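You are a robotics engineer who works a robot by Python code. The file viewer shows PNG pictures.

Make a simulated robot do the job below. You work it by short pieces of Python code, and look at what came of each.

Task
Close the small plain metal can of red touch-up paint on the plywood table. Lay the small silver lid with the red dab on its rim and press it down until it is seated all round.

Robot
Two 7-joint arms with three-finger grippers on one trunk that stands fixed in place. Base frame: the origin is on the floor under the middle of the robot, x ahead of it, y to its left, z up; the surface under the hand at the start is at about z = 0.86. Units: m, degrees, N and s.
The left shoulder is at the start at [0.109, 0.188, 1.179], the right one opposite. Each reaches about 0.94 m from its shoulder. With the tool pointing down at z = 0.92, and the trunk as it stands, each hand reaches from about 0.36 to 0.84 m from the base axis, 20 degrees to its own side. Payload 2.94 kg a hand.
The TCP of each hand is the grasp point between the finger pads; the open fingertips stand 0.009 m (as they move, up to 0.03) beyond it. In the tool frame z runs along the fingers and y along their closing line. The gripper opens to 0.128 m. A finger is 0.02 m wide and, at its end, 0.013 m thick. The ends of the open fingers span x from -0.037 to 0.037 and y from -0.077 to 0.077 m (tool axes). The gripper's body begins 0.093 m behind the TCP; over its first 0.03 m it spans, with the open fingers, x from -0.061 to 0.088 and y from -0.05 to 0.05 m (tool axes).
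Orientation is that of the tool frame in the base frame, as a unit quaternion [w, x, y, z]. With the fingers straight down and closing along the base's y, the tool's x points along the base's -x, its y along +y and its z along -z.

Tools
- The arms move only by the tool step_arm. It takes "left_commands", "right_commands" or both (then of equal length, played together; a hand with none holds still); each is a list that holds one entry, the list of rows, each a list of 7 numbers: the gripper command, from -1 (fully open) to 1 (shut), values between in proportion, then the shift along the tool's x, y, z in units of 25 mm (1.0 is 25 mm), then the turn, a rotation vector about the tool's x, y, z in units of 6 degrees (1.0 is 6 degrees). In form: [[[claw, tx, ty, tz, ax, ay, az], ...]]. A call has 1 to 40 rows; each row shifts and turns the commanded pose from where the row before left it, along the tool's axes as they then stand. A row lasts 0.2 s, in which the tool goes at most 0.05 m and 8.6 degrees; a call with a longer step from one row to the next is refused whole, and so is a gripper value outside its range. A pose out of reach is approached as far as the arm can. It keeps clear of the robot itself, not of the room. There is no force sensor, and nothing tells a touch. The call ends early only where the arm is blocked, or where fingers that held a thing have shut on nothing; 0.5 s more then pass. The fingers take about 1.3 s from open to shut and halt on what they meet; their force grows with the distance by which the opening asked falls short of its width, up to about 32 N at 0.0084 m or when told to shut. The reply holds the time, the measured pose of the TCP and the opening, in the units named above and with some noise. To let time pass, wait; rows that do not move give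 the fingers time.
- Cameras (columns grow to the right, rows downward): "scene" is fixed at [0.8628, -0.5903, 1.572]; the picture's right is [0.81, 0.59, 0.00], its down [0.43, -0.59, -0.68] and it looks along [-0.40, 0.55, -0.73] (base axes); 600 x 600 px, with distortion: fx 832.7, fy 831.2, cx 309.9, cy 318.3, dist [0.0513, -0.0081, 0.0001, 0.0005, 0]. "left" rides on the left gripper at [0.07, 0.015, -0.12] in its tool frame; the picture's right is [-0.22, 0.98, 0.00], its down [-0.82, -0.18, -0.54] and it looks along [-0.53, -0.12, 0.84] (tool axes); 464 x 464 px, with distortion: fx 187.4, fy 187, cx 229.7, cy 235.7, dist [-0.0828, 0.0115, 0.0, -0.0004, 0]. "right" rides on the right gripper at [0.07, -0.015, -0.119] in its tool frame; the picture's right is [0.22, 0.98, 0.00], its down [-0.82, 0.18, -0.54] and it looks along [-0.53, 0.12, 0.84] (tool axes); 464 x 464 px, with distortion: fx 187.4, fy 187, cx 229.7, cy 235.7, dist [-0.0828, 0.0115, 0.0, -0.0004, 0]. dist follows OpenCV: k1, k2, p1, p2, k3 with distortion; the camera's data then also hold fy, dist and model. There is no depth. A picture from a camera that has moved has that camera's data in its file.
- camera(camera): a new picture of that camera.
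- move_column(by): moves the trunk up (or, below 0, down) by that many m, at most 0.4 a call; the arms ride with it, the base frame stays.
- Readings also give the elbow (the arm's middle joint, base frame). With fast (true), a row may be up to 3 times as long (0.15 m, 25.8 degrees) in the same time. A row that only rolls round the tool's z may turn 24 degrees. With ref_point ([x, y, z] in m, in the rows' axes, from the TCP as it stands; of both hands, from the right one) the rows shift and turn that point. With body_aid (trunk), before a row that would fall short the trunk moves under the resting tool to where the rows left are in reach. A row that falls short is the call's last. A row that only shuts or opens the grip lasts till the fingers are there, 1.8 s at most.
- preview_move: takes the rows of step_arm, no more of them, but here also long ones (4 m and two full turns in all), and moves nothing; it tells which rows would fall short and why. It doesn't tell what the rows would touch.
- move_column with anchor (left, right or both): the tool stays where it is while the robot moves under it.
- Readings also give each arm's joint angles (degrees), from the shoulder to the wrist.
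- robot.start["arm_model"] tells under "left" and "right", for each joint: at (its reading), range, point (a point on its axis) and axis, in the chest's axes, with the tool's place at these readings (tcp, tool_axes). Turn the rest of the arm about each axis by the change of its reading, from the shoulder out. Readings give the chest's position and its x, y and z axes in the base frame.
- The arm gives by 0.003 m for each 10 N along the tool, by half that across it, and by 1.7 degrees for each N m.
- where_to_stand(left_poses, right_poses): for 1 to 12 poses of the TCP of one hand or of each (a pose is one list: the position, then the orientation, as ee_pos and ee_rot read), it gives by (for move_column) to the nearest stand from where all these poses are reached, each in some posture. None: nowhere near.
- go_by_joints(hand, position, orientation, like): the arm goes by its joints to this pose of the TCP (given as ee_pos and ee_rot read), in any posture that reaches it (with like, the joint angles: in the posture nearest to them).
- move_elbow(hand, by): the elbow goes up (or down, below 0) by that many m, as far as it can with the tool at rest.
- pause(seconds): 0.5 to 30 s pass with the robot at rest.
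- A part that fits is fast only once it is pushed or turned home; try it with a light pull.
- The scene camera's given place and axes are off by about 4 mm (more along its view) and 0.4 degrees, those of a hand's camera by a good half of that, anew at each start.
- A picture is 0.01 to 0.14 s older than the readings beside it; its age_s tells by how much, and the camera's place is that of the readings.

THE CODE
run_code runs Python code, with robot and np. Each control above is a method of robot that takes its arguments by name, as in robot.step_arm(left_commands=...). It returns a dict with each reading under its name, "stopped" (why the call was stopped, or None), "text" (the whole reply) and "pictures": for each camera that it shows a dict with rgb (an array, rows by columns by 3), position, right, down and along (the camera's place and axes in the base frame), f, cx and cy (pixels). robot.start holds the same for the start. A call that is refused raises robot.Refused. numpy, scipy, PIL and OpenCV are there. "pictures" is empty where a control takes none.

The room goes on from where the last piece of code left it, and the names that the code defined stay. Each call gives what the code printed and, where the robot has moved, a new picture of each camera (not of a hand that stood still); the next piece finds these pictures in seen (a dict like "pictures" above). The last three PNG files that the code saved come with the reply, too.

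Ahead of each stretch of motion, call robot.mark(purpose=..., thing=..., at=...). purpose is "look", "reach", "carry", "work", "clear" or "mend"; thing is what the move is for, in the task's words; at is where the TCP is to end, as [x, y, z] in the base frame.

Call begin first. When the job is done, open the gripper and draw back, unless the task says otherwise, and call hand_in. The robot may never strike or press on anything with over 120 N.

Request:
begin()

```text
The code runs in /workdir/runs/start0.
t: 0.0
left_ee_pos: [0.6524, 0.0826, 1.1531]
left_ee_rot: [0.0, -0.001, 1.0, 0.0]
left_opening: 0.1281
left_joint angles: [137.4, 56.6, -81.2, 75.6, -70.8, 101.4, -129.1]
left_elbow: [0.4213, 0.3193, 1.3114]
right_ee_pos: [0.4031, -0.2757, 1.1818]
right_ee_rot: [0.0, 0.0, 1.0, 0.0]
right_opening: 0.1277
right_joint angles: [40.1, 124.8, 19.7, 117.6, -48.2, 96.9, -135.2]
right_elbow: [0.1504, -0.4945, 1.3585]
trunk travel left (down, up): [-0.374, 0.173]
chest position: [0.0612, 0.0004, 1.1661]
chest axes: [[0.8603, 0.0003, -0.5097], [-0.0004, 1.0, 0.0], [0.5097, 0.0002, 0.8603]]
at 0 s; pictures: scene, right, left
```

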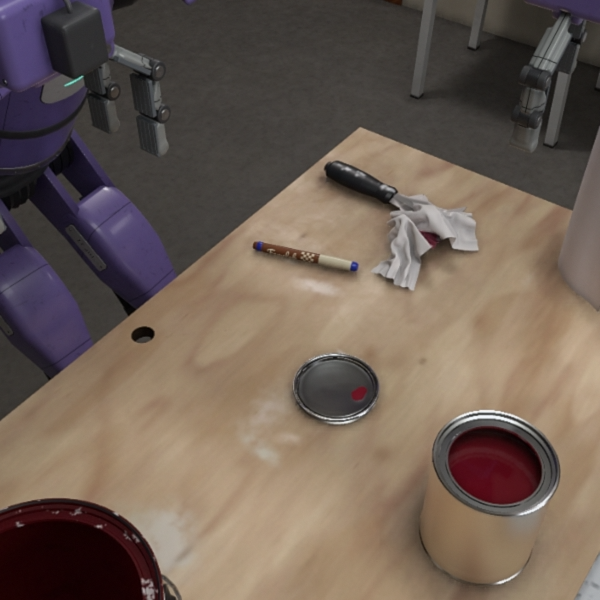

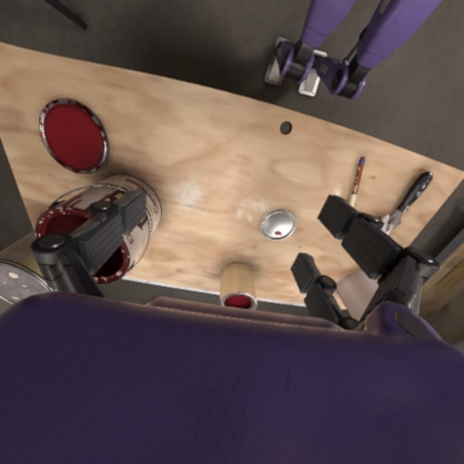

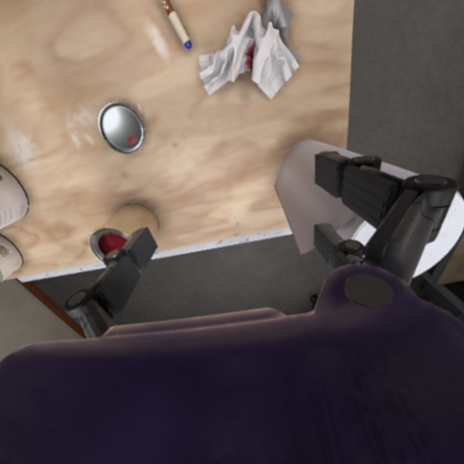

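```python
import cv2, numpy as np
from PIL import Image
print(robot.start.keys())
P=robot.start['pictures']
for k,v in P.items():
    print(k,{a:(b if a!='rgb' else b.shape) for a,b in v.items()})
print(robot.start['arm_model'])
def crop(p,x0,y0,x1,y1,s,name):
    im=Image.fromarray(p['rgb'][y0:y1,x0:x1]).resize(((x1-x0)*s,(y1-y0)*s),Image.BICUBIC); im.save(name)
crop(P['scene'],280,335,400,440,8,'a.png')
crop(P['scene'],400,395,580,600,5,'b.png')
crop(P['left'],70,80,190,280,5,'c.png')
```

```text
dict_keys(['stopped', 'text', 't', 'left_ee_pos', 'left_ee_rot', 'left_opening', 'left_joint angles', 'left_elbow', 'right_ee_pos', 'right_ee_rot', 'right_opening', 'right_joint angles', 'right_elbow', 'trunk travel left (down, up)', 'chest position', 'chest axes', 'pictures', 'arm_model'])
scene {'position': array([ 0.8628, -0.5903,  1.572 ]), 'right': array([0.8107, 0.5855, 0.    ]), 'down': array([ 0.4275, -0.592 , -0.6832]), 'along': array([-0.4   ,  0.5539, -0.7302]), 'f': 832.7, 'cx': 309.9, 'cy': 318.3, 'fy': 831.2, 'dist': array([ 0.0513, -0.0081,  0.0001,  0.0005,  0.    ]), 'model': 'radial', 'age_s': 0.027, 'rgb': (600, 600, 3)}
right {'position': array([ 0.333 , -0.2909,  1.3016]), 'right': array([-0.2157,  0.9764,  0.0014]), 'down': array([0.821 , 0.1806, 0.5416]), 'along': array([ 0.5286,  0.118 , -0.8406]), 'f': 187.4, 'cx': 229.7, 'cy': 235.7, 'fy': 187.0, 'dist': array([-0.0828,  0.0115,  0.    , -0.0004,  0.    ]), 'model': 'radial', 'age_s': 0.053, 'rgb': (464, 464, 3)}
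left {'position': array([0.5819, 0.0992, 1.2721]), 'right': array([0.2134, 0.977 , 0.001 ]), 'down': array([ 0.8213, -0.18  ,  0.5412]), 'along': array([ 0.529 , -0.1146, -0.8409]), 'f': 187.4, 'cx': 229.7, 'cy': 235.7, 'fy': 187.0, 'dist': array([-0.0828,  0.0115,  0.    , -0.0004,  0.    ]), 'model': 'radial', 'age_s': 0.042, 'rgb': (464, 464, 3)}
{'left': {'at': [137.37, 56.56, -81.19, 75.63, -70.76, 101.39, -129.14], 'range': [[-66.0, 170.0], [-23.0, 147.0], [-147.0, 147.0], [2.0, 144.0], [-164.0, 164.0], [-115.0, 115.0], [-172.0, 172.0]], 'point': [[0.02, 0.1256, 0.0], [0.0346, 0.1875, 0.0358], [0.0918, 0.2353, 0.1156], [0.2349, 0.3189, 0.3116], [0.2948, 0.2574, 0.3835], [0.3935, 0.0837, 0.4944], [0.4216, 0.0837, 0.4471]], 'axis': [[0.0, -0.9553, -0.2955], [-0.7358, -0.2001, 0.647], [-0.5235, -0.4379, -0.7309], [0.7929, 0.0636, -0.6061], [-0.432, 0.76, -0.4855], [0.6671, 0.6316, 0.3951], [-0.5097, 0.0001, 0.8603]], 'slides': [False, False, False, False, False, False, False], 'tcp': [0.5148, 0.0837, 0.2897], 'tool_axes': [[-0.8603, -0.0005, -0.5097], [-0.0004, 1.0, -0.0003], [0.5097, -0.0001, -0.8603]]}, 'right': {'at': [40.09, 124.77, 19.69, 117.59, -48.17, 96.86, -135.23], 'range': [[-66.0, 170.0], [-23.0, 147.0], [-147.0, 147.0], [2.0, 144.0], [-164.0, 164.0], [-115.0, 115.0], [-172.0, 172.0]], 'point': [[0.02, -0.1256, 0.0], [0.0339, -0.1971, 0.0048], [0.0127, -0.2891, 0.0597], [-0.0209, -0.4928, 0.2123], [0.0398, -0.4359, 0.2872], [0.1644, -0.2761, 0.3928], [0.1924, -0.2761, 0.3455]], 'axis': [[0.0, -0.9553, 0.2955], [-0.7651, -0.1903, -0.6152], [-0.1945, -0.8424, 0.5025], [-0.8357, 0.4105, 0.3647], [0.5452, 0.6995, 0.462], [-0.6061, 0.7097, -0.3591], [0.5098, 0.0001, -0.8603]], 'slides': [False, False, False, False, False, False, False], 'tcp': [0.2857, -0.2761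, 0.188], 'tool_axes': [[-0.8603, -0.0003, -0.5098], [-0.0003, 1.0, -0.0001], [0.5098, 0.0001, -0.8603]]}}
at 0 s; pictures: a.png, b.png, c.png
```

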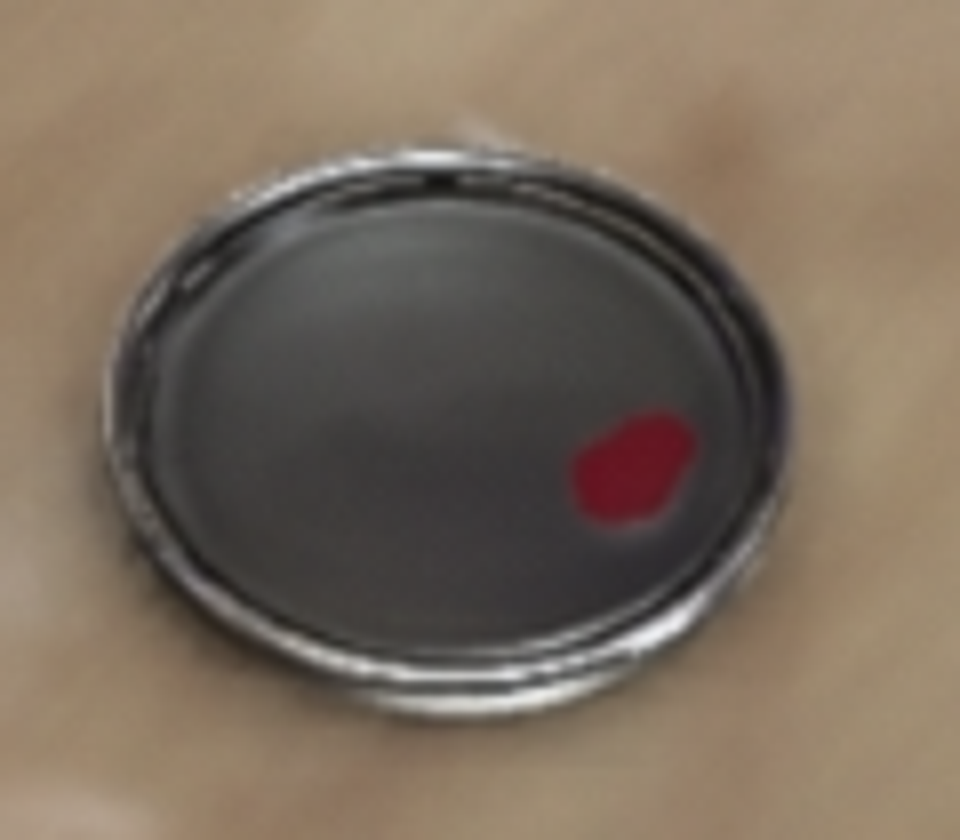

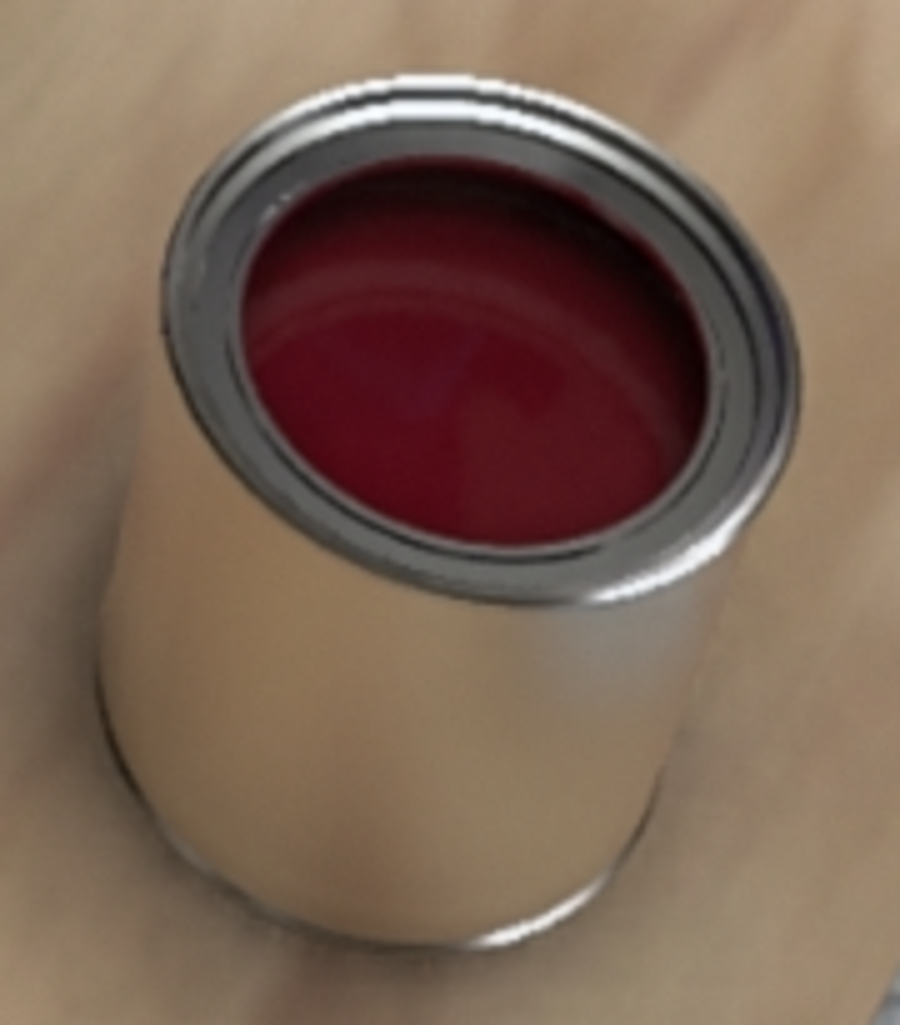

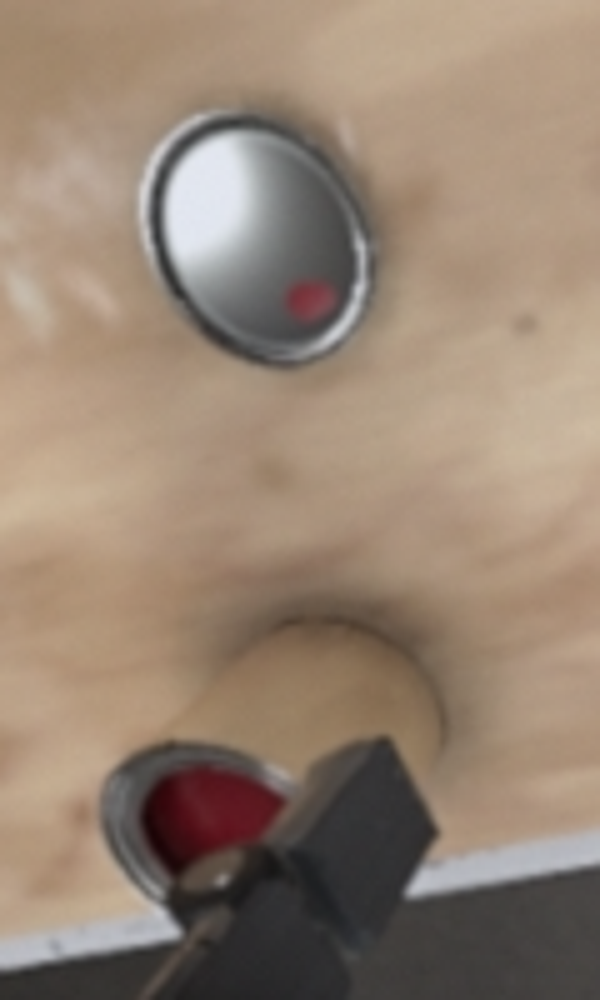

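```python
from scipy.optimize import least_squares
from scipy.spatial.transform import Rotation as Rot
def KD(p):
    return np.array([[p['f'],0,p['cx']],[0,p['fy'],p['cy']],[0,0,1]]),np.array(p['dist'],float)
def Rc(p): return np.array([p['right'],p['down'],p['along']])
def ray(p,uv):
    K,D=KD(p); uv=np.array(uv,float).reshape(-1,1,2)
    n=cv2.undistortPointsIter(uv,K,D,None,None,(cv2.TERM_CRITERIA_COUNT,60,0)).reshape(-1,2)
    d=np.c_[n,np.ones(len(n))]@Rc(p)
    return d/np.linalg.norm(d,axis=1,keepdims=True)
def onz(p,uv,z):
    d=ray(p,uv); t=(z-p['position'][2])/d[:,2]
    return p['position']+d*t[:,None]
def proj(p,X):
    K,D=KD(p); X=np.array(X,float).reshape(-1,3)
    Xc=(X-p['position'])@Rc(p).T
    return cv2.projectPoints(Xc,np.zeros(3),np.zeros(3),K,D)[0].reshape(-1,2)
def tri(obs):
    A=np.zeros((3,3));b=np.zeros(3)
    for p,uv in obs:
        d=ray(p,uv)[0];M=np.eye(3)-np.outer(d,d);A+=M;b+=M@p['position']
    X=np.linalg.solve(A,b)
    return X,[np.round(proj(p,X)[0]-uv,1) for p,uv in obs]
crop(P['right'],205,195,315,320,8,'a.png')
S,L,R=P['scene'],P['left'],P['right']
print('dab',tri([(S,(280+633/8-.5,335+470/8-.5)),(L,(70+311/5-.5,80+301/5-.5)),(R,(277.5,233))]))
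print('lid',tri([(S,(280+450/8-.5,335+420/8-.5)),(L,(70+257/5-.5,80+238/5-.5)),(R,(278,224))]))
print('hole',tri([(S,(142.5,334.5)),(R,(285.5,127.5))]))
print('knot',tri([(S,(422,360)),(L,(70+525/5-.5,80+323/5-.5))]))
crop(P['scene'],0,0,200,200,5,'b.png')
crop(P['scene'],450,0,600,200,5,'c.png')
```

```text
dab (array([ 0.57456463, -0.10241133,  0.85507543]), [array([-1.1, -3.8]), array([1.5, 1.4]), array([-1.2, -0.7])])
lid (array([ 0.54792632, -0.11144611,  0.85607147]), [array([-3. , -4.1]), array([2.4, 1.6]), array([-1.4, -0.1])])
hole (array([ 0.31995197, -0.17102626,  0.84321379]), [array([ 2. , -1.2]), array([-1. , -0.8])])
knot (array([ 0.60449763, -0.02099578,  0.84891123]), [array([-3. , -0.8]), array([1.1, 1.5])])
at 0 s; pictures: a.png, b.png, c.png
```

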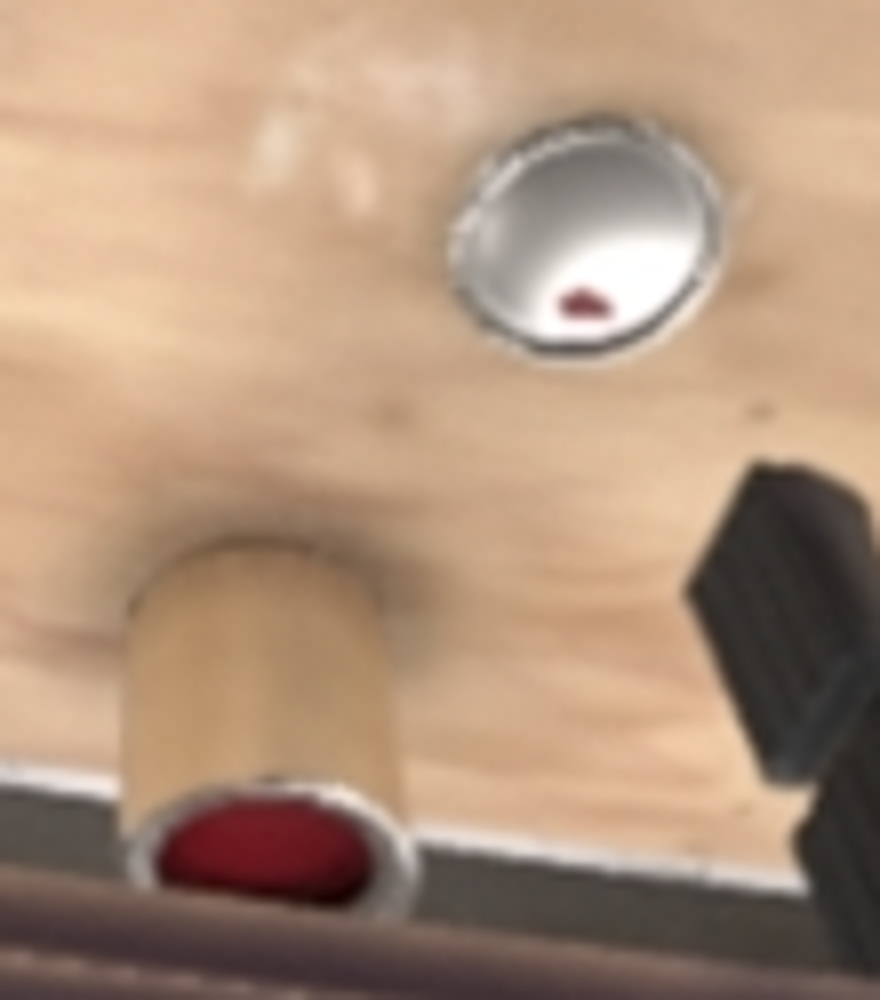

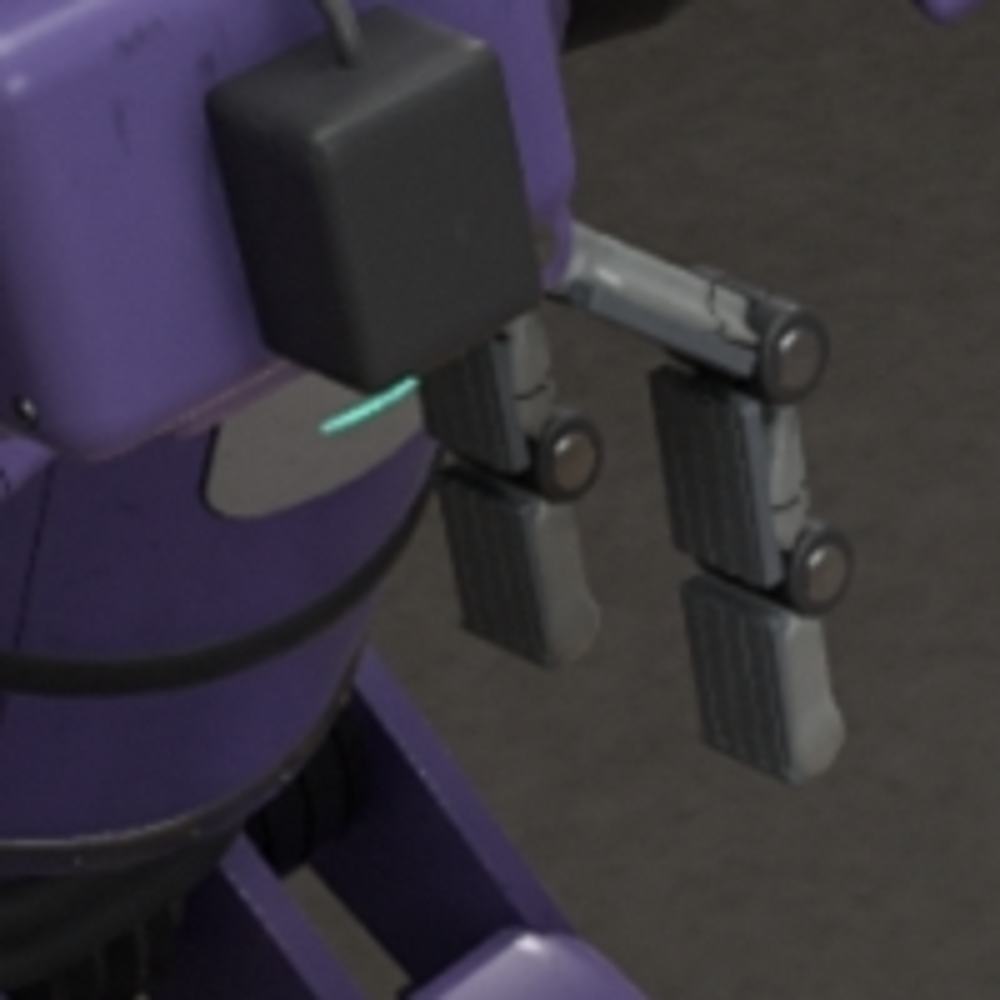

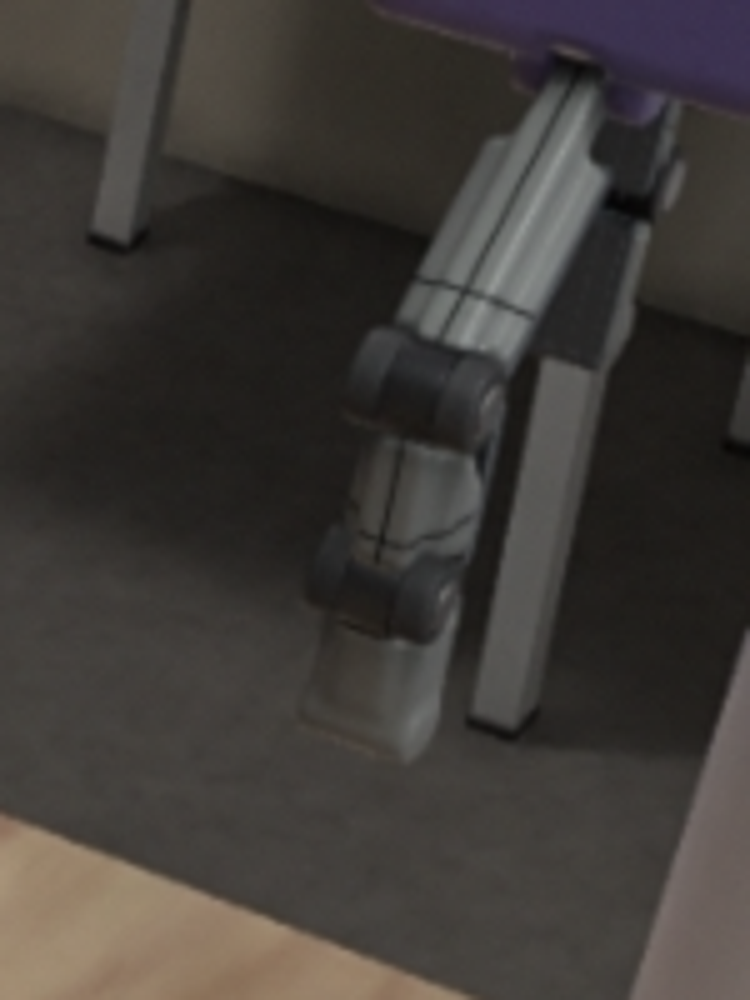

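```python
def avg(cam,n=6):
    ps=[robot.camera(camera=cam)['pictures'][cam] for i in range(n)]
    q=dict(ps[0]); q['rgb']=np.clip(np.mean([p['rgb'].astype(float) for p in ps],0)+.5,0,255).astype(np.uint8)
    for k in ['position','right','down','along']:
        q[k]=np.mean([p[k] for p in ps],0)
    U,s,Vt=np.linalg.svd(Rc(q)); M=U@Vt; q['right'],q['down'],q['along']=M
    print(cam,'pos sd',np.std([p['position'] for p in ps],0).round(5),np.std([p['along'] for p in ps],0).round(5))
    return q
S0,L0,R0=avg('scene'),avg('left'),avg('right')
print(robot.camera(camera='scene')['text'])
def ortho(p,z,x0=0.25,x1=0.85,y0=-0.5,y1=0.25,res=0.001):
    xs=np.arange(x0,x1,res);ys=np.arange(y0,y1,res)
    X,Y=np.meshgrid(xs,ys,indexing='ij')
    uv=proj(p,np.c_[X.ravel(),Y.ravel(),np.full(X.size,z)]).reshape(*X.shape,2).astype(np.float32)
    return cv2.remap(p['rgb'],uv[...,0],uv[...,1],cv2.INTER_CUBIC)
for n,p in zip('abc',[S0,L0,R0]): Image.fromarray(ortho(p,0.857)).save(n+'.png')
```

```text
scene pos sd [0. 0. 0.] [0. 0. 0.]
left pos sd [0. 0. 0.] [0. 0. 0.]
right pos sd [0. 0. 0.] [0. 0. 0.]
taken
at 0 s; pictures: a.png, b.png, c.png
```

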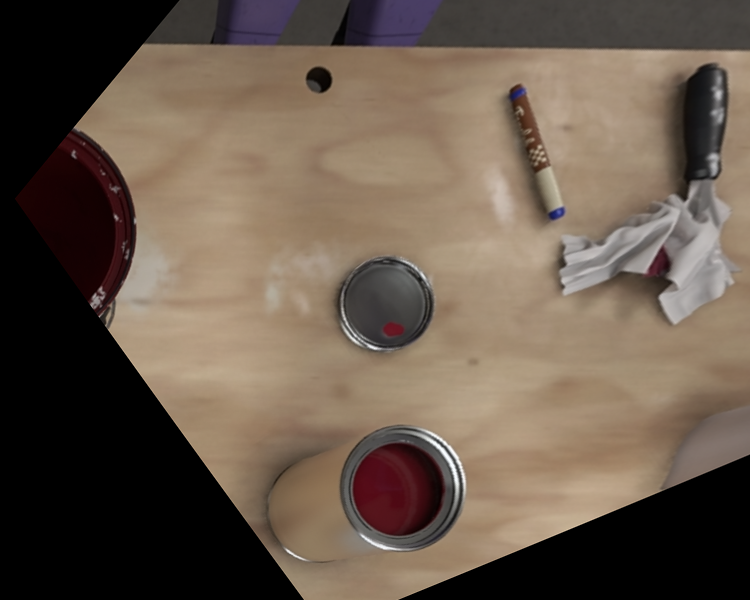

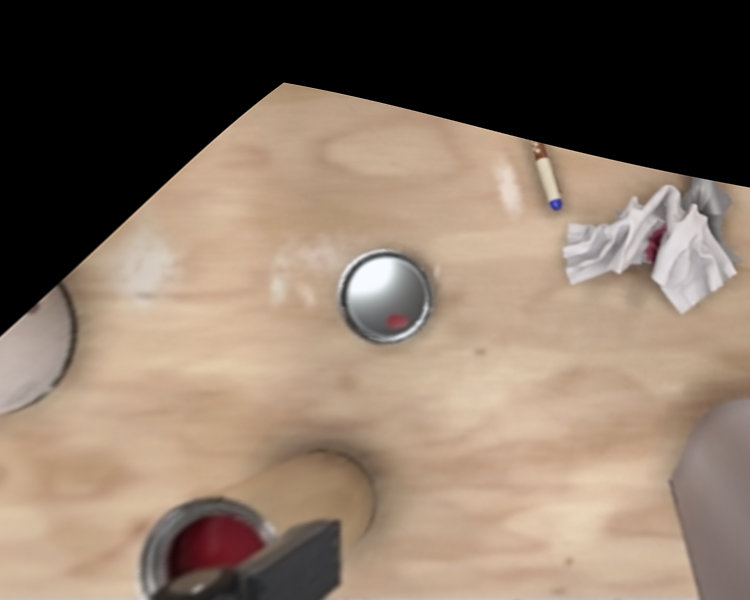

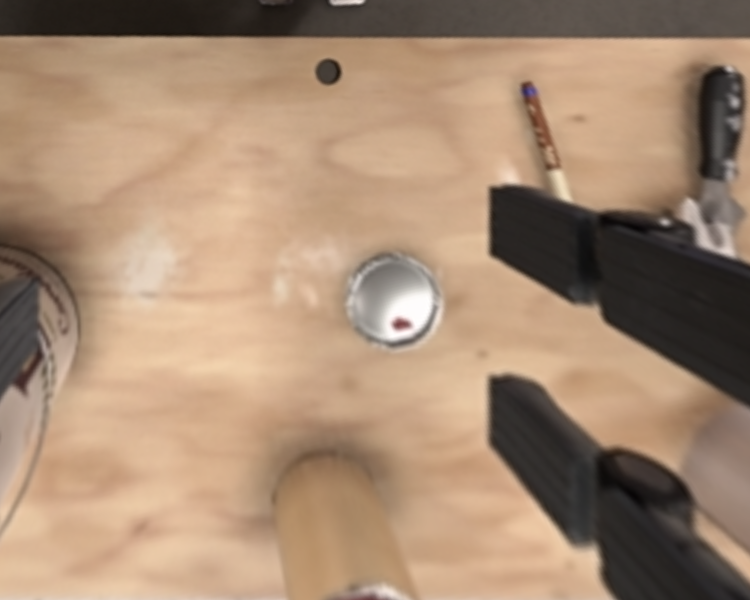

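```python
def q2R(q): return Rot.from_quat([q[1],q[2],q[3],q[0]]).as_matrix()
def R2q(Rm):
    q=Rot.from_matrix(Rm).as_quat(); return [q[3],q[0],q[1],q[2]]
def corr(p,e):
    # e: shift (camera axes, m) and rotation (camera axes, rad)
    q=dict(p); M=Rc(p)
    q['position']=p['position']+e[:3]@M
    M2=(M.T@Rot.from_rotvec(e[3:]).as_matrix()).T
    q['right'],q['down'],q['along']=M2
    return q
def patch(p,c,z,h,res):
    o=ortho(p,z,c[0]-h,c[0]+h+res/2,c[1]-h,c[1]+h+res/2,res).astype(np.float32)
    g=np.log(o+5)
    g=g[...,2]*0.6+g[...,1]*0.4
    return cv2.GaussianBlur(g,(0,0),0.0015/res)-cv2.GaussianBlur(g,(0,0),0.007/res)
def match(p1,p2,c,z,h=0.022,s=0.016,res=0.0005):
    m=int(round(0.012/res))
    a=patch(p1,c,z,h+0.012,res)[m:-m,m:-m]; b=patch(p2,c,z,h+s+0.012,res)[m:-m,m:-m]
    r=cv2.matchTemplate(b,a,cv2.TM_CCOEFF_NORMED)
    i,j=np.unravel_index(r.argmax(),r.shape)
    if i in(0,r.shape[0]-1) or j in (0,r.shape[1]-1): return None,0
    di=0.5*(r[i-1,j]-r[i+1,j])/(r[i-1,j]-2*r[i,j]+r[i+1,j]); dj=0.5*(r[i,j-1]-r[i,j+1])/(r[i,j-1]-2*r[i,j]+r[i,j+1])
    n=(r.shape[0]-1)/2
    return np.array([i+di-n,j+dj-n])*res, r[i,j]
feats=[((0.33,-0.182),.02),((0.541,-0.228),.02),((0.55,-0.198),.014),((0.512,-0.19),.018),((0.612,-0.027),.012),((0.447,0.0),.028),((0.378,0.067),.012),((0.41,-0.17),.025),((0.41,-0.05),.025),((0.64,-0.16),.014),((0.43,-0.32),.03),((0.35,-0.26),.03),((0.70,0.05),.03),((0.66,0.1),.03),((0.64,-0.26),.03),((0.375,-0.11),.025),((0.44,-0.11),.025),((0.56,-0.3),.025),((0.66,0.0),.025)]
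for c,h in feats:
    out=[c]
    for p in (L0,R0):
        d,sc=match(S0,p,c,0.857,h)
        out.append((None if d is None else (d*1000).round(1).tolist(),round(float(sc),2)))
    print(out)
crop(R0,270,170,450,340,5,'a.png');crop(R0,20,170,180,310,6,'b.png')
```

```text
[(0.33, -0.182), (None, 0.0), ([-8.3, 9.9], 0.85)]
[(0.541, -0.228), ([-7.6, 5.1], 0.99), ([-7.2, 7.9], 0.99)]
[(0.55, -0.198), ([-7.7, 5.5], 0.99), ([-7.4, 8.1], 0.99)]
[(0.512, -0.19), ([-8.4, 5.2], 0.97), ([-7.3, 8.4], 0.97)]
[(0.612, -0.027), ([-9.8, 7.1], 0.99), ([-8.2, 8.7], 0.88)]
[(0.447, 0.0), ([-11.5, 5.9], 0.8), (None, 0.0)]
[(0.378, 0.067), ([14.9, -2.3], 0.52), ([-9.5, 10.6], 0.93)]
[(0.41, -0.17), ([-8.8, 4.9], 0.99), ([-7.7, 8.5], 0.99)]
[(0.41, -0.05), (None, 0.0), ([-8.5, 10.5], 0.96)]
[(0.64, -0.16), ([-8.3, 5.7], 0.99), ([-7.4, 7.6], 0.99)]
[(0.43, -0.32), ([-6.4, 11.2], 0.41), ([-6.8, 8.0], 0.92)]
[(0.35, -0.26), (None, 0.0), ([-7.1, 9.9], 0.93)]
[(0.7, 0.05), ([-10.3, 8.1], 0.94), (None, 0.0)]
[(0.66, 0.1), ([-11.0, 8.5], 0.93), ([-6.0, -2.8], 0.41)]
[(0.64, -0.26), ([-7.3, 5.6], 0.97), ([-7.1, 7.0], 0.96)]
[(0.375, -0.11), ([-9.0, 2.0], 0.16), ([-8.5, 9.9], 0.97)]
[(0.44, -0.11), ([-9.3, 5.5], 0.99), ([-7.7, 10.1], 0.96)]
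[(0.56, -0.3), ([-6.7, 4.3], 0.99), ([-7.0, 6.8], 0.99)]
[(0.66, 0.0), ([-9.7, 7.3], 0.91), ([-14.9, -8.1], 0.28)]
at 0 s; pictures: a.png, b.png
```

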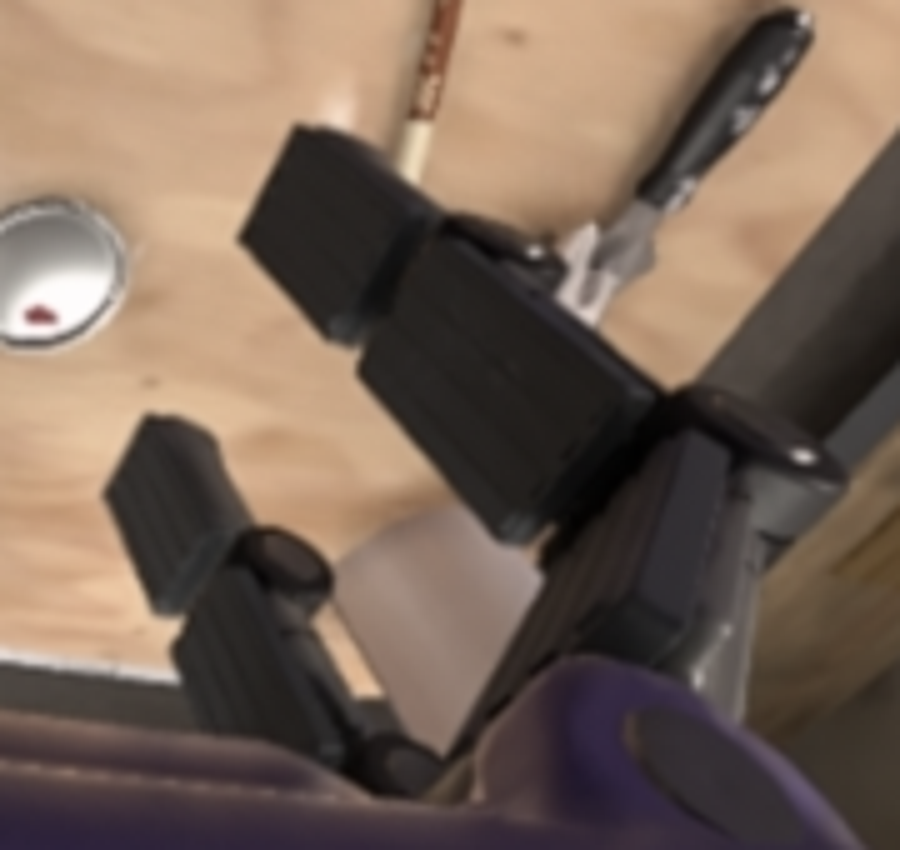

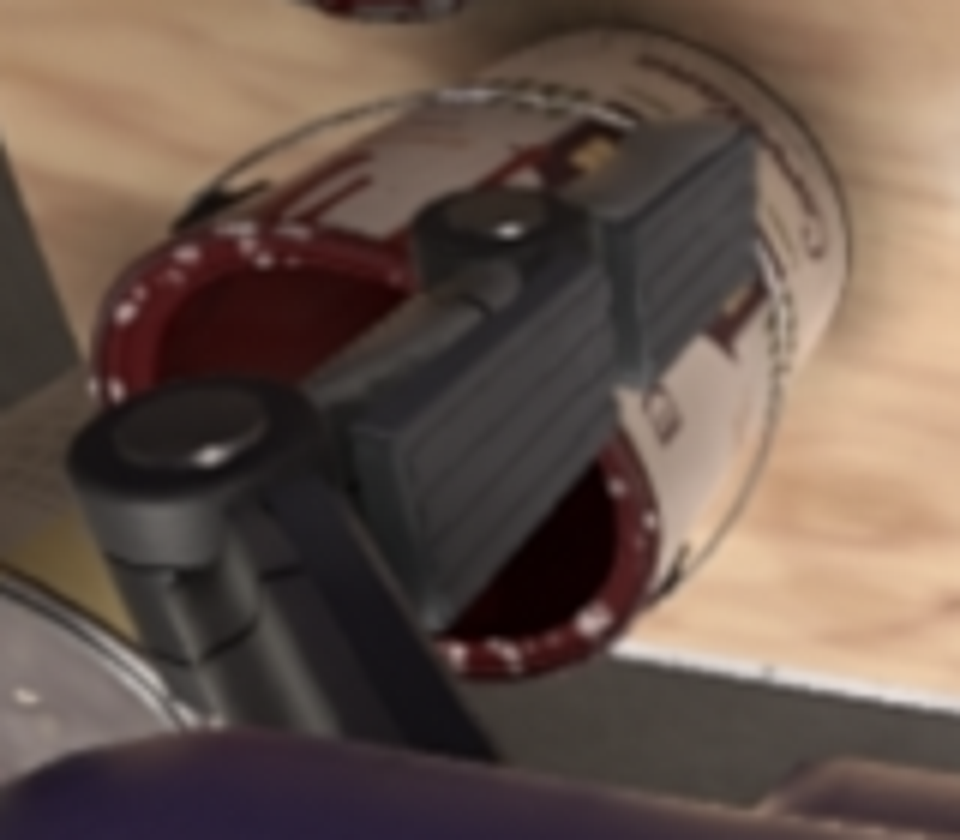

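```python
OBS=[] # (key1,pic1,uv1,key2,pic2,uv2)
for c,h in feats:
    for k,p in (('left',L0),('right',R0)):
        d,sc=match(S0,p,c,0.857,h)
        if d is not None and sc>0.9:
            OBS.append(('scene',S0,proj(S0,[c[0],c[1],0.857])[0],k,p,proj(p,[c[0]+d[0],c[1]+d[1],0.857])[0]))
IDX={'scene':0,'left':6,'right':12}
SIG=np.r_[[.003,.003,.005],[np.radians(.3)]*3,[.0018,.0018,.003],[np.radians(.18)]*3,[.0018,.0018,.003],[np.radians(.18)]*3]
EXTRA=[]
def resid(x):
    r=[x[:18]/SIG,[(x[18]-0.86)/0.006]]
    cache={}
    def C(k,p):
        if id(p) not in cache: cache[id(p)]=corr(p,x[IDX[k]:IDX[k]+6])
        return cache[id(p)]
    for k1,p1,u1,k2,p2,u2 in OBS:
        r.append((onz(C(k1,p1),u1,x[18])-onz(C(k2,p2),u2,x[18]))[0,:2]/0.0004)
    for f in EXTRA: r.append(f(x,C))
    return np.concatenate(r)
def solve(x0):
    s=least_squares(resid,x0,x_scale=0.001,loss='soft_l1',f_scale=2)
    sd=np.sqrt(np.diag(np.linalg.pinv(s.jac.T@s.jac)))
    for k,i in IDX.items(): print(k,(s.x[i:i+3]*1000).round(1),np.degrees(s.x[i+3:i+6]).round(2),'sd',(sd[i:i+3]*1000).round(1),np.degrees(sd[i+3:i+6]).round(2))
    print('rest',s.x[18:].round(4),sd[18:].round(4),'rms',np.sqrt(np.mean(s.fun**2)))
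    return s.x
X=solve(np.r_[np.zeros(18),0.857])
def CC(k,p): return corr(p,X[IDX[k]:IDX[k]+6])
# finger tip corners in right cam
st=robot.start
T0=np.array(st['right_ee_pos']);RT0=q2R(st['right_ee_rot'])
tips={(0.037,1):(270+297/5-.5,170+126/5-.5),(0.017,1):(270+238/5-.5,170+238/5-.5),(-0.017,1):(270+148/5-.5,170+415/5-.5),(-0.037,1):(270+104/5-.5,170+493/5-.5),(0.01,-1):(20+755/6-.5,170+128/6-.5),(-0.01,-1):(20+755/6-.5,170+255/6-.5)}
for (x,s),uv in tips.items():
    Xw=T0+RT0@np.array([x,s*0.064,0.009])
    print(x,s,np.round(uv,1),proj(R0,Xw).round(1),proj(CC('right',R0),Xw).round(1),'scene',((proj(CC('scene',S0),Xw)+.5)*5).round(0))
```

```text
scene [-2.   0.7  9.2] [ 0.71  0.01 -0.16] sd [2.1 2.1 3.8] [0.09 0.11 0.1 ]
left [ 1.1  0.8 -1.1] [-0.06 -0.02  0.3 ] sd [1.8 1.5 1.9] [0.12 0.13 0.13]
right [-0.9  0.  -0.4] [-0.09  0.26 -0.13] sd [1.6 1.5 2.1] [0.13 0.14 0.12]
rest [0.8596] [0.0026] rms 0.8247136914814408
0.037 1 [328.9 194.7] [[324.3 197.5]] [[324.4 197.6]] scene [[472. 650.]]
0.017 1 [317.1 217.1] [[312.7 220.7]] [[312.8 220.7]] scene [[559. 692.]]
-0.017 1 [299.1 252.5] [[295.8 253.8]] [[295.7 253.6]] scene [[711. 764.]]
-0.037 1 [290.3 268.1] [[287.2 270.2]] [[287.1 269.9]] scene [[803. 808.]]
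0.01 -1 [145.3 190.8] [[146.5 195.8]] [[147.1 195.3]] scene [[ -43. 1112.]]
-0.01 -1 [145.3 212. ] [[146.8 219.4]] [[147.2 219. ]] scene [[  50. 1165.]]
at 0 s; pictures: none, as the robot has not moved
```

```python
Rc0=CC('right',R0);Sc0=CC('scene',S0);Lc0=CC('left',L0)
for zt in (0.005,0.009,0.013):
    print(zt,[((onz(Rc0,uv,T0[2]-zt)[0]-T0)@RT0*1000).round(1).tolist()[:2] for uv in tips.values()])
sc_t=[(462,628),(545,667),(702,742),(790,783)]
for uv,s in zip(tips.values(),sc_t):
    Xw,e=tri([(Rc0,uv),(Sc0,np.array(s)/5-.5)]); print(((Xw-T0)@RT0*1000).round(1),e)
def show(p,z,c,h,name,res=0.00015,circles=(),gain=1):
    o=ortho(p,z,c[0]-h,c[0]+h,c[1]-h,c[1]+h,res)
    o=(255*(o/255.)**(1/gain)).astype(np.uint8).copy()
    for (cx,cy,r) in circles:
        for a in np.arange(0,360,6):
            x=cx+r*np.cos(np.radians(a));y=cy+r*np.sin(np.radians(a))
            cv2.circle(o,(int(round((y-c[1]+h)/res)),int(round((x-c[0]+h)/res))),1,(0,255,0),-1)
    if name: Image.fromarray(o).save(name)
    return o
Image.fromarray(np.hstack([show(p,0.867,(0.547,-0.11),0.06,None,0.00025,[(0.547,-0.11,0.046)]) for p in (Sc0,Lc0,Rc0)])).save('a.png')
Image.fromarray(np.hstack([show(p,0.98,(0.75,-0.175),0.07,None,0.0003,[(0.75,-0.175,0.052)]) for p in (Sc0,Lc0,Rc0)])).save('b.png')
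Image.fromarray(np.hstack([show(p,0.861,(0.75,-0.175),0.07,None,0.0003,[(0.75,-0.175,0.052)]) for p in (Sc0,Lc0,Rc0)])).save('c.png')
```

```text
0.005 [[40.9, 63.7], [22.3, 63.4], [-12.5, 64.0], [-31.0, 63.6], [15.0, -63.7], [-1.8, -63.9]]
0.009 [[39.9, 66.3], [20.8, 66.0], [-15.2, 66.5], [-34.2, 66.1], [13.2, -65.2], [-4.1, -65.4]]
0.013 [[39.0, 68.8], [19.2, 68.5], [-17.8, 69.1], [-37.5, 68.7], [11.5, -66.8], [-6.4, -66.9]]
[40.3 65.2  6.9] [array([0.3, 0.2]), array([-0.2,  0.3])]
[21.3 65.3  7.1] [array([0.5, 0.3]), array([-0.3,  0.4])]
[-13.9  65.4   7. ] [array([0.2, 0.1]), array([-0.1,  0.2])]
[-32.9  65.4   7.1] [array([0.3, 0.2]), array([-0.3,  0.4])]
at 0 s; pictures: a.png, b.png, c.png
```

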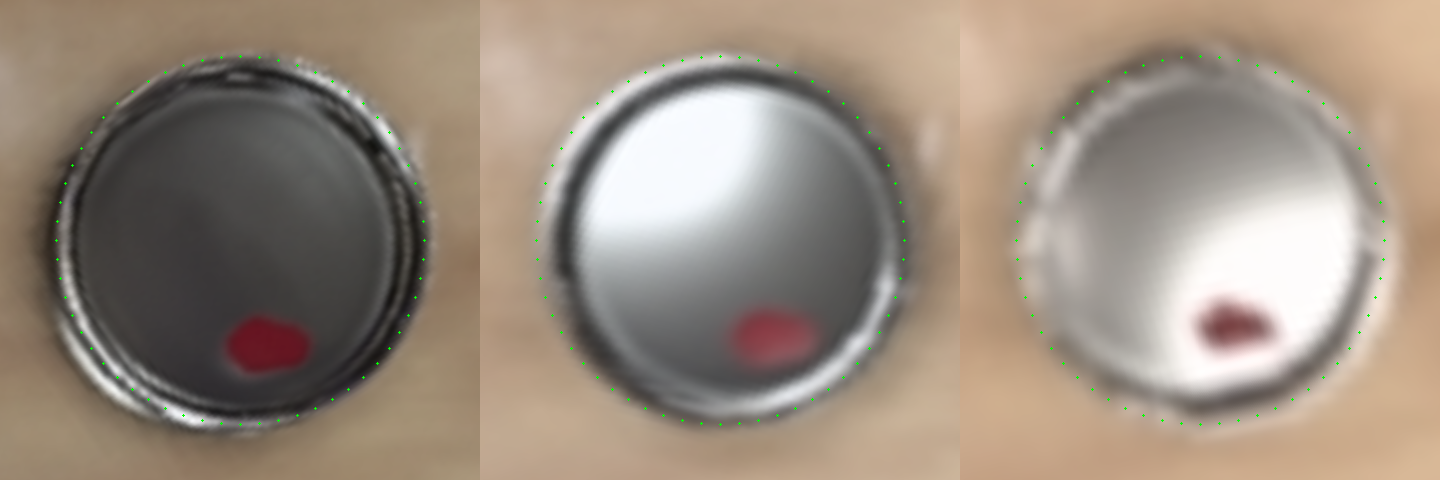

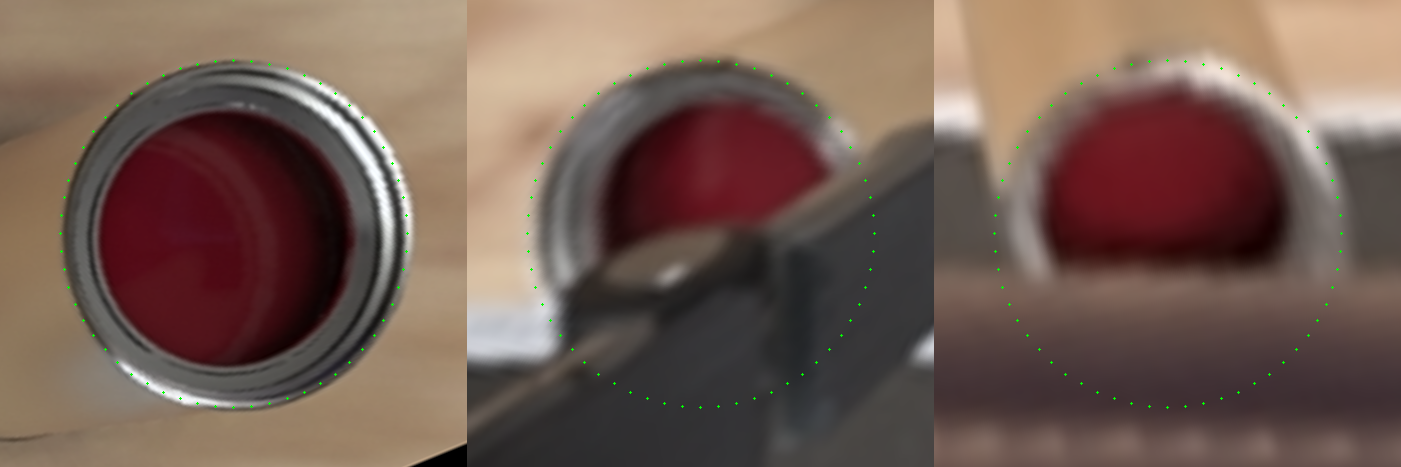

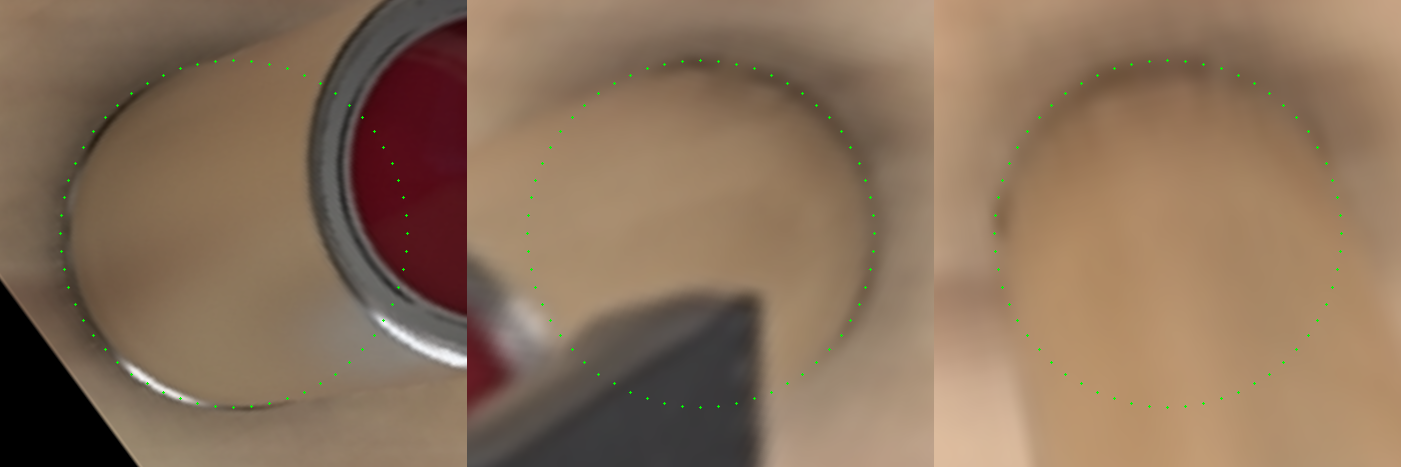

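```python
crop(L0,300,140,380,280,7,'a.png');crop(L0,110,215,180,285,10,'b.png')
def tipres(x,C):
    p=C('right',R0); s=C('scene',S0); r=[]
    for i,((tx,sg),uv) in enumerate(tips.items()):
        cx={0.037:0.0365,0.017:0.0175,0.01:0.009}[abs(tx)]*np.sign(tx)
        Xw=T0+RT0@np.array([cx,sg*(0.064+x[19]),0.0085+x[20]])
        r+=list((proj(p,Xw)[0]-uv)/0.8)
        if i<4: r+=list((proj(s,Xw)[0]-(np.array(sc_t[i])/5-.5))/0.8)
    return np.r_[r,x[19]/0.001,x[20]/0.0007]
EXTRA[:]=[tipres]
X=solve(np.r_[X[:19],0,0]); print(tipres(X,CC).round(1))
Sc1=CC('scene',S0)
print(onz(Sc1,proj(Sc0,[0.547,-0.11,0.867]),X[18]+0.007),onz(Sc1,proj(Sc0,[0.75,-0.175,0.861]),X[18]+0.001))
print(robot.where_to_stand(right_poses=[[0.55,-0.11,0.88,0,0,1,0],[0.753,-0.175,1.05,0,0,1,0],[0.753,-0.175,0.99,0,0,1,0]])['text'])
```

```text
scene [ 0.7  3.3 11.1] [ 0.74 -0.04 -0.26] sd [1.6 1.2 2.7] [0.09 0.11 0.09]
left [0.5 1.7 1.5] [-0.12  0.03  0.18] sd [1.6 1.3 1.2] [0.12 0.12 0.12]
right [-1.9  3.   3.2] [-0.01  0.28 -0.26] sd [0.5 0.6 0.9] [0.1  0.12 0.11]
rest [ 8.594e-01  7.000e-04 -1.000e-04] [0.0016 0.0004 0.0007] rms 0.8380869719926443
[ 0.1 -0.6  0.2  0.1  0.3 -0.2  0.1  0.2 -0.3 -0.7 -0.   0.  -0.  -0.3
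 -0.1  0.2 -0.3  0.9 -0.   2.1  0.7 -0.1]
[[ 0.54979365 -0.11043505  0.86637999]] [[ 0.75226544 -0.17485397  0.86037999]]
by: None
at 0 s; pictures: scene, a.png, b.png
```

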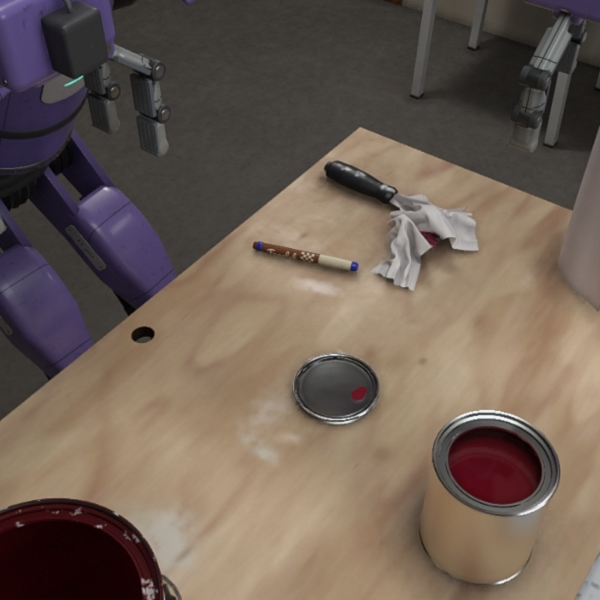

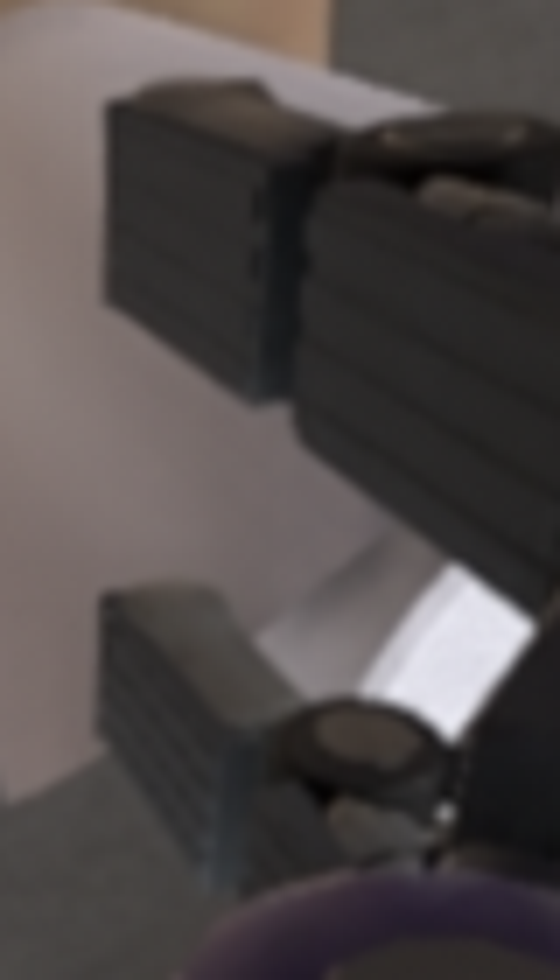

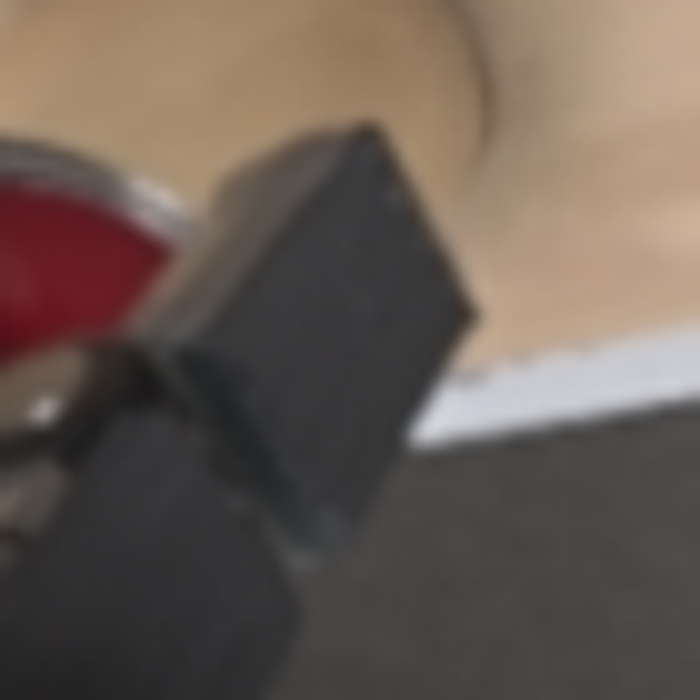

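```python
TL0=np.array(st['left_ee_pos']);RTL0=q2R(st['left_ee_rot'])
ltips={(0.037,1):(300+107/7-.5,140+103/7-.5),(0.017,1):(300+103/7-.5,140+300/7-.5),(-0.017,1):(300+101/7-.5,140+597/7-.5),(-0.037,1):(300+97/7-.5,140+735/7-.5),(0.01,-1):(110+372/10-.5,215+120/10-.5),(-0.01,-1):(110+480/10-.5,215+316/10-.5)}
def ltipres(x,C):
    p=C('left',L0); r=[]
    for i,((tx,sg),uv) in enumerate(ltips.items()):
        cx={0.037:0.0365,0.017:0.0175,0.01:0.0095}[abs(tx)]*np.sign(tx)
        Xw=TL0+RTL0@np.array([cx,sg*(0.064+x[19]),0.0085+x[20]])
        r+=list((proj(p,Xw)[0]-uv)/0.8)
    return np.array(r)
EXTRA[:]=[tipres,ltipres]
X=solve(X); print(tipres(X,CC).round(1),ltipres(X,CC).round(1))
Sc1=CC('scene',S0)
print(onz(Sc1,proj(Sc0,[0.547,-0.11,0.867]),X[18]+0.007),onz(Sc1,proj(Sc0,[0.75,-0.175,0.861]),X[18]+0.001))
for p in [[0.55,-0.11,0.88],[0.753,-0.175,1.05],[0.753,-0.175,1.02],[0.753,-0.175,0.99]]:
    print(p,robot.where_to_stand(right_poses=[p+[0,0,1,0]])['text'],robot.where_to_stand(left_poses=[p+[0,0,1,0]])['text'])
RD=np.diag([-1.,1,-1])
def rows_for(p0,R0_,poses,grips):
    rows=[];p=np.array(p0,float);Rm=R0_
    for (pn,Rn),g in zip(poses,grips):
        t=Rm.T@(np.array(pn)-p)/0.025; a=np.degrees(Rot.from_matrix(Rm.T@Rn).as_rotvec())/6
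        rows.append([float(g)]+t.tolist()+a.tolist()); p=np.array(pn,float);Rm=Rn
    return rows
way=[[0.55,-0.11,0.95],[0.55,-0.11,0.88],[0.57,-0.115,1.02],[0.753,-0.175,1.04],[0.753,-0.175,1.0],[0.753,-0.175,1.08]]
r=robot.preview_move(right_commands=[rows_for(T0,RT0,[(w,RD) for w in way],[-1]*6)]);print(r['text'])
```

```text
scene [ 0.5  2.8 11.7] [ 0.7  -0.05 -0.21] sd [1.5 1.2 1.4] [0.08 0.1  0.08]
left [-0.9  2.7  2.4] [-0.04 -0.02  0.23] sd [0.4 0.5 0.9] [0.1  0.1  0.09]
right [-1.6  2.9  3.3] [-0.07  0.17 -0.25] sd [0.4 0.5 0.8] [0.09 0.08 0.1 ]
rest [ 8.604e-01  7.000e-04 -1.000e-04] [0.0011 0.0003 0.0007] rms 0.8227268069597117
[ 0.2 -0.7  0.1  0.1  0.4 -0.3  0.   0.2 -0.2 -0.8  0.   0.   0.1 -0.3
 -0.1  0.2 -0.3  0.9  0.   2.1  0.7 -0.1] [-0.5 -0.   0.2 -0.1 -0.1  0.2 -0.  -0.6  0.5  1.  -0.6  0.1]
[[ 0.55001089 -0.11149593  0.8674005 ]] [[ 0.75197835 -0.17584266  0.8614005 ]]
[0.55, -0.11, 0.88] by: 0.0 by: 0.0
[0.753, -0.175, 1.05] by: None by: None
[0.753, -0.175, 1.02] by: None by: None
[0.753, -0.175, 0.99] by: None by: None
right hand would fall short: row 1, 2, 3, 4, 5, 6 (row 1: joint 2 at its end (1 is at the shoulder); short by 0.02 m and 0.0 degrees; no clear posture reaches the last pose from here; with body_aid the robot looks for a place from which the rows are in reach)
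at 0 s; pictures: scene
```

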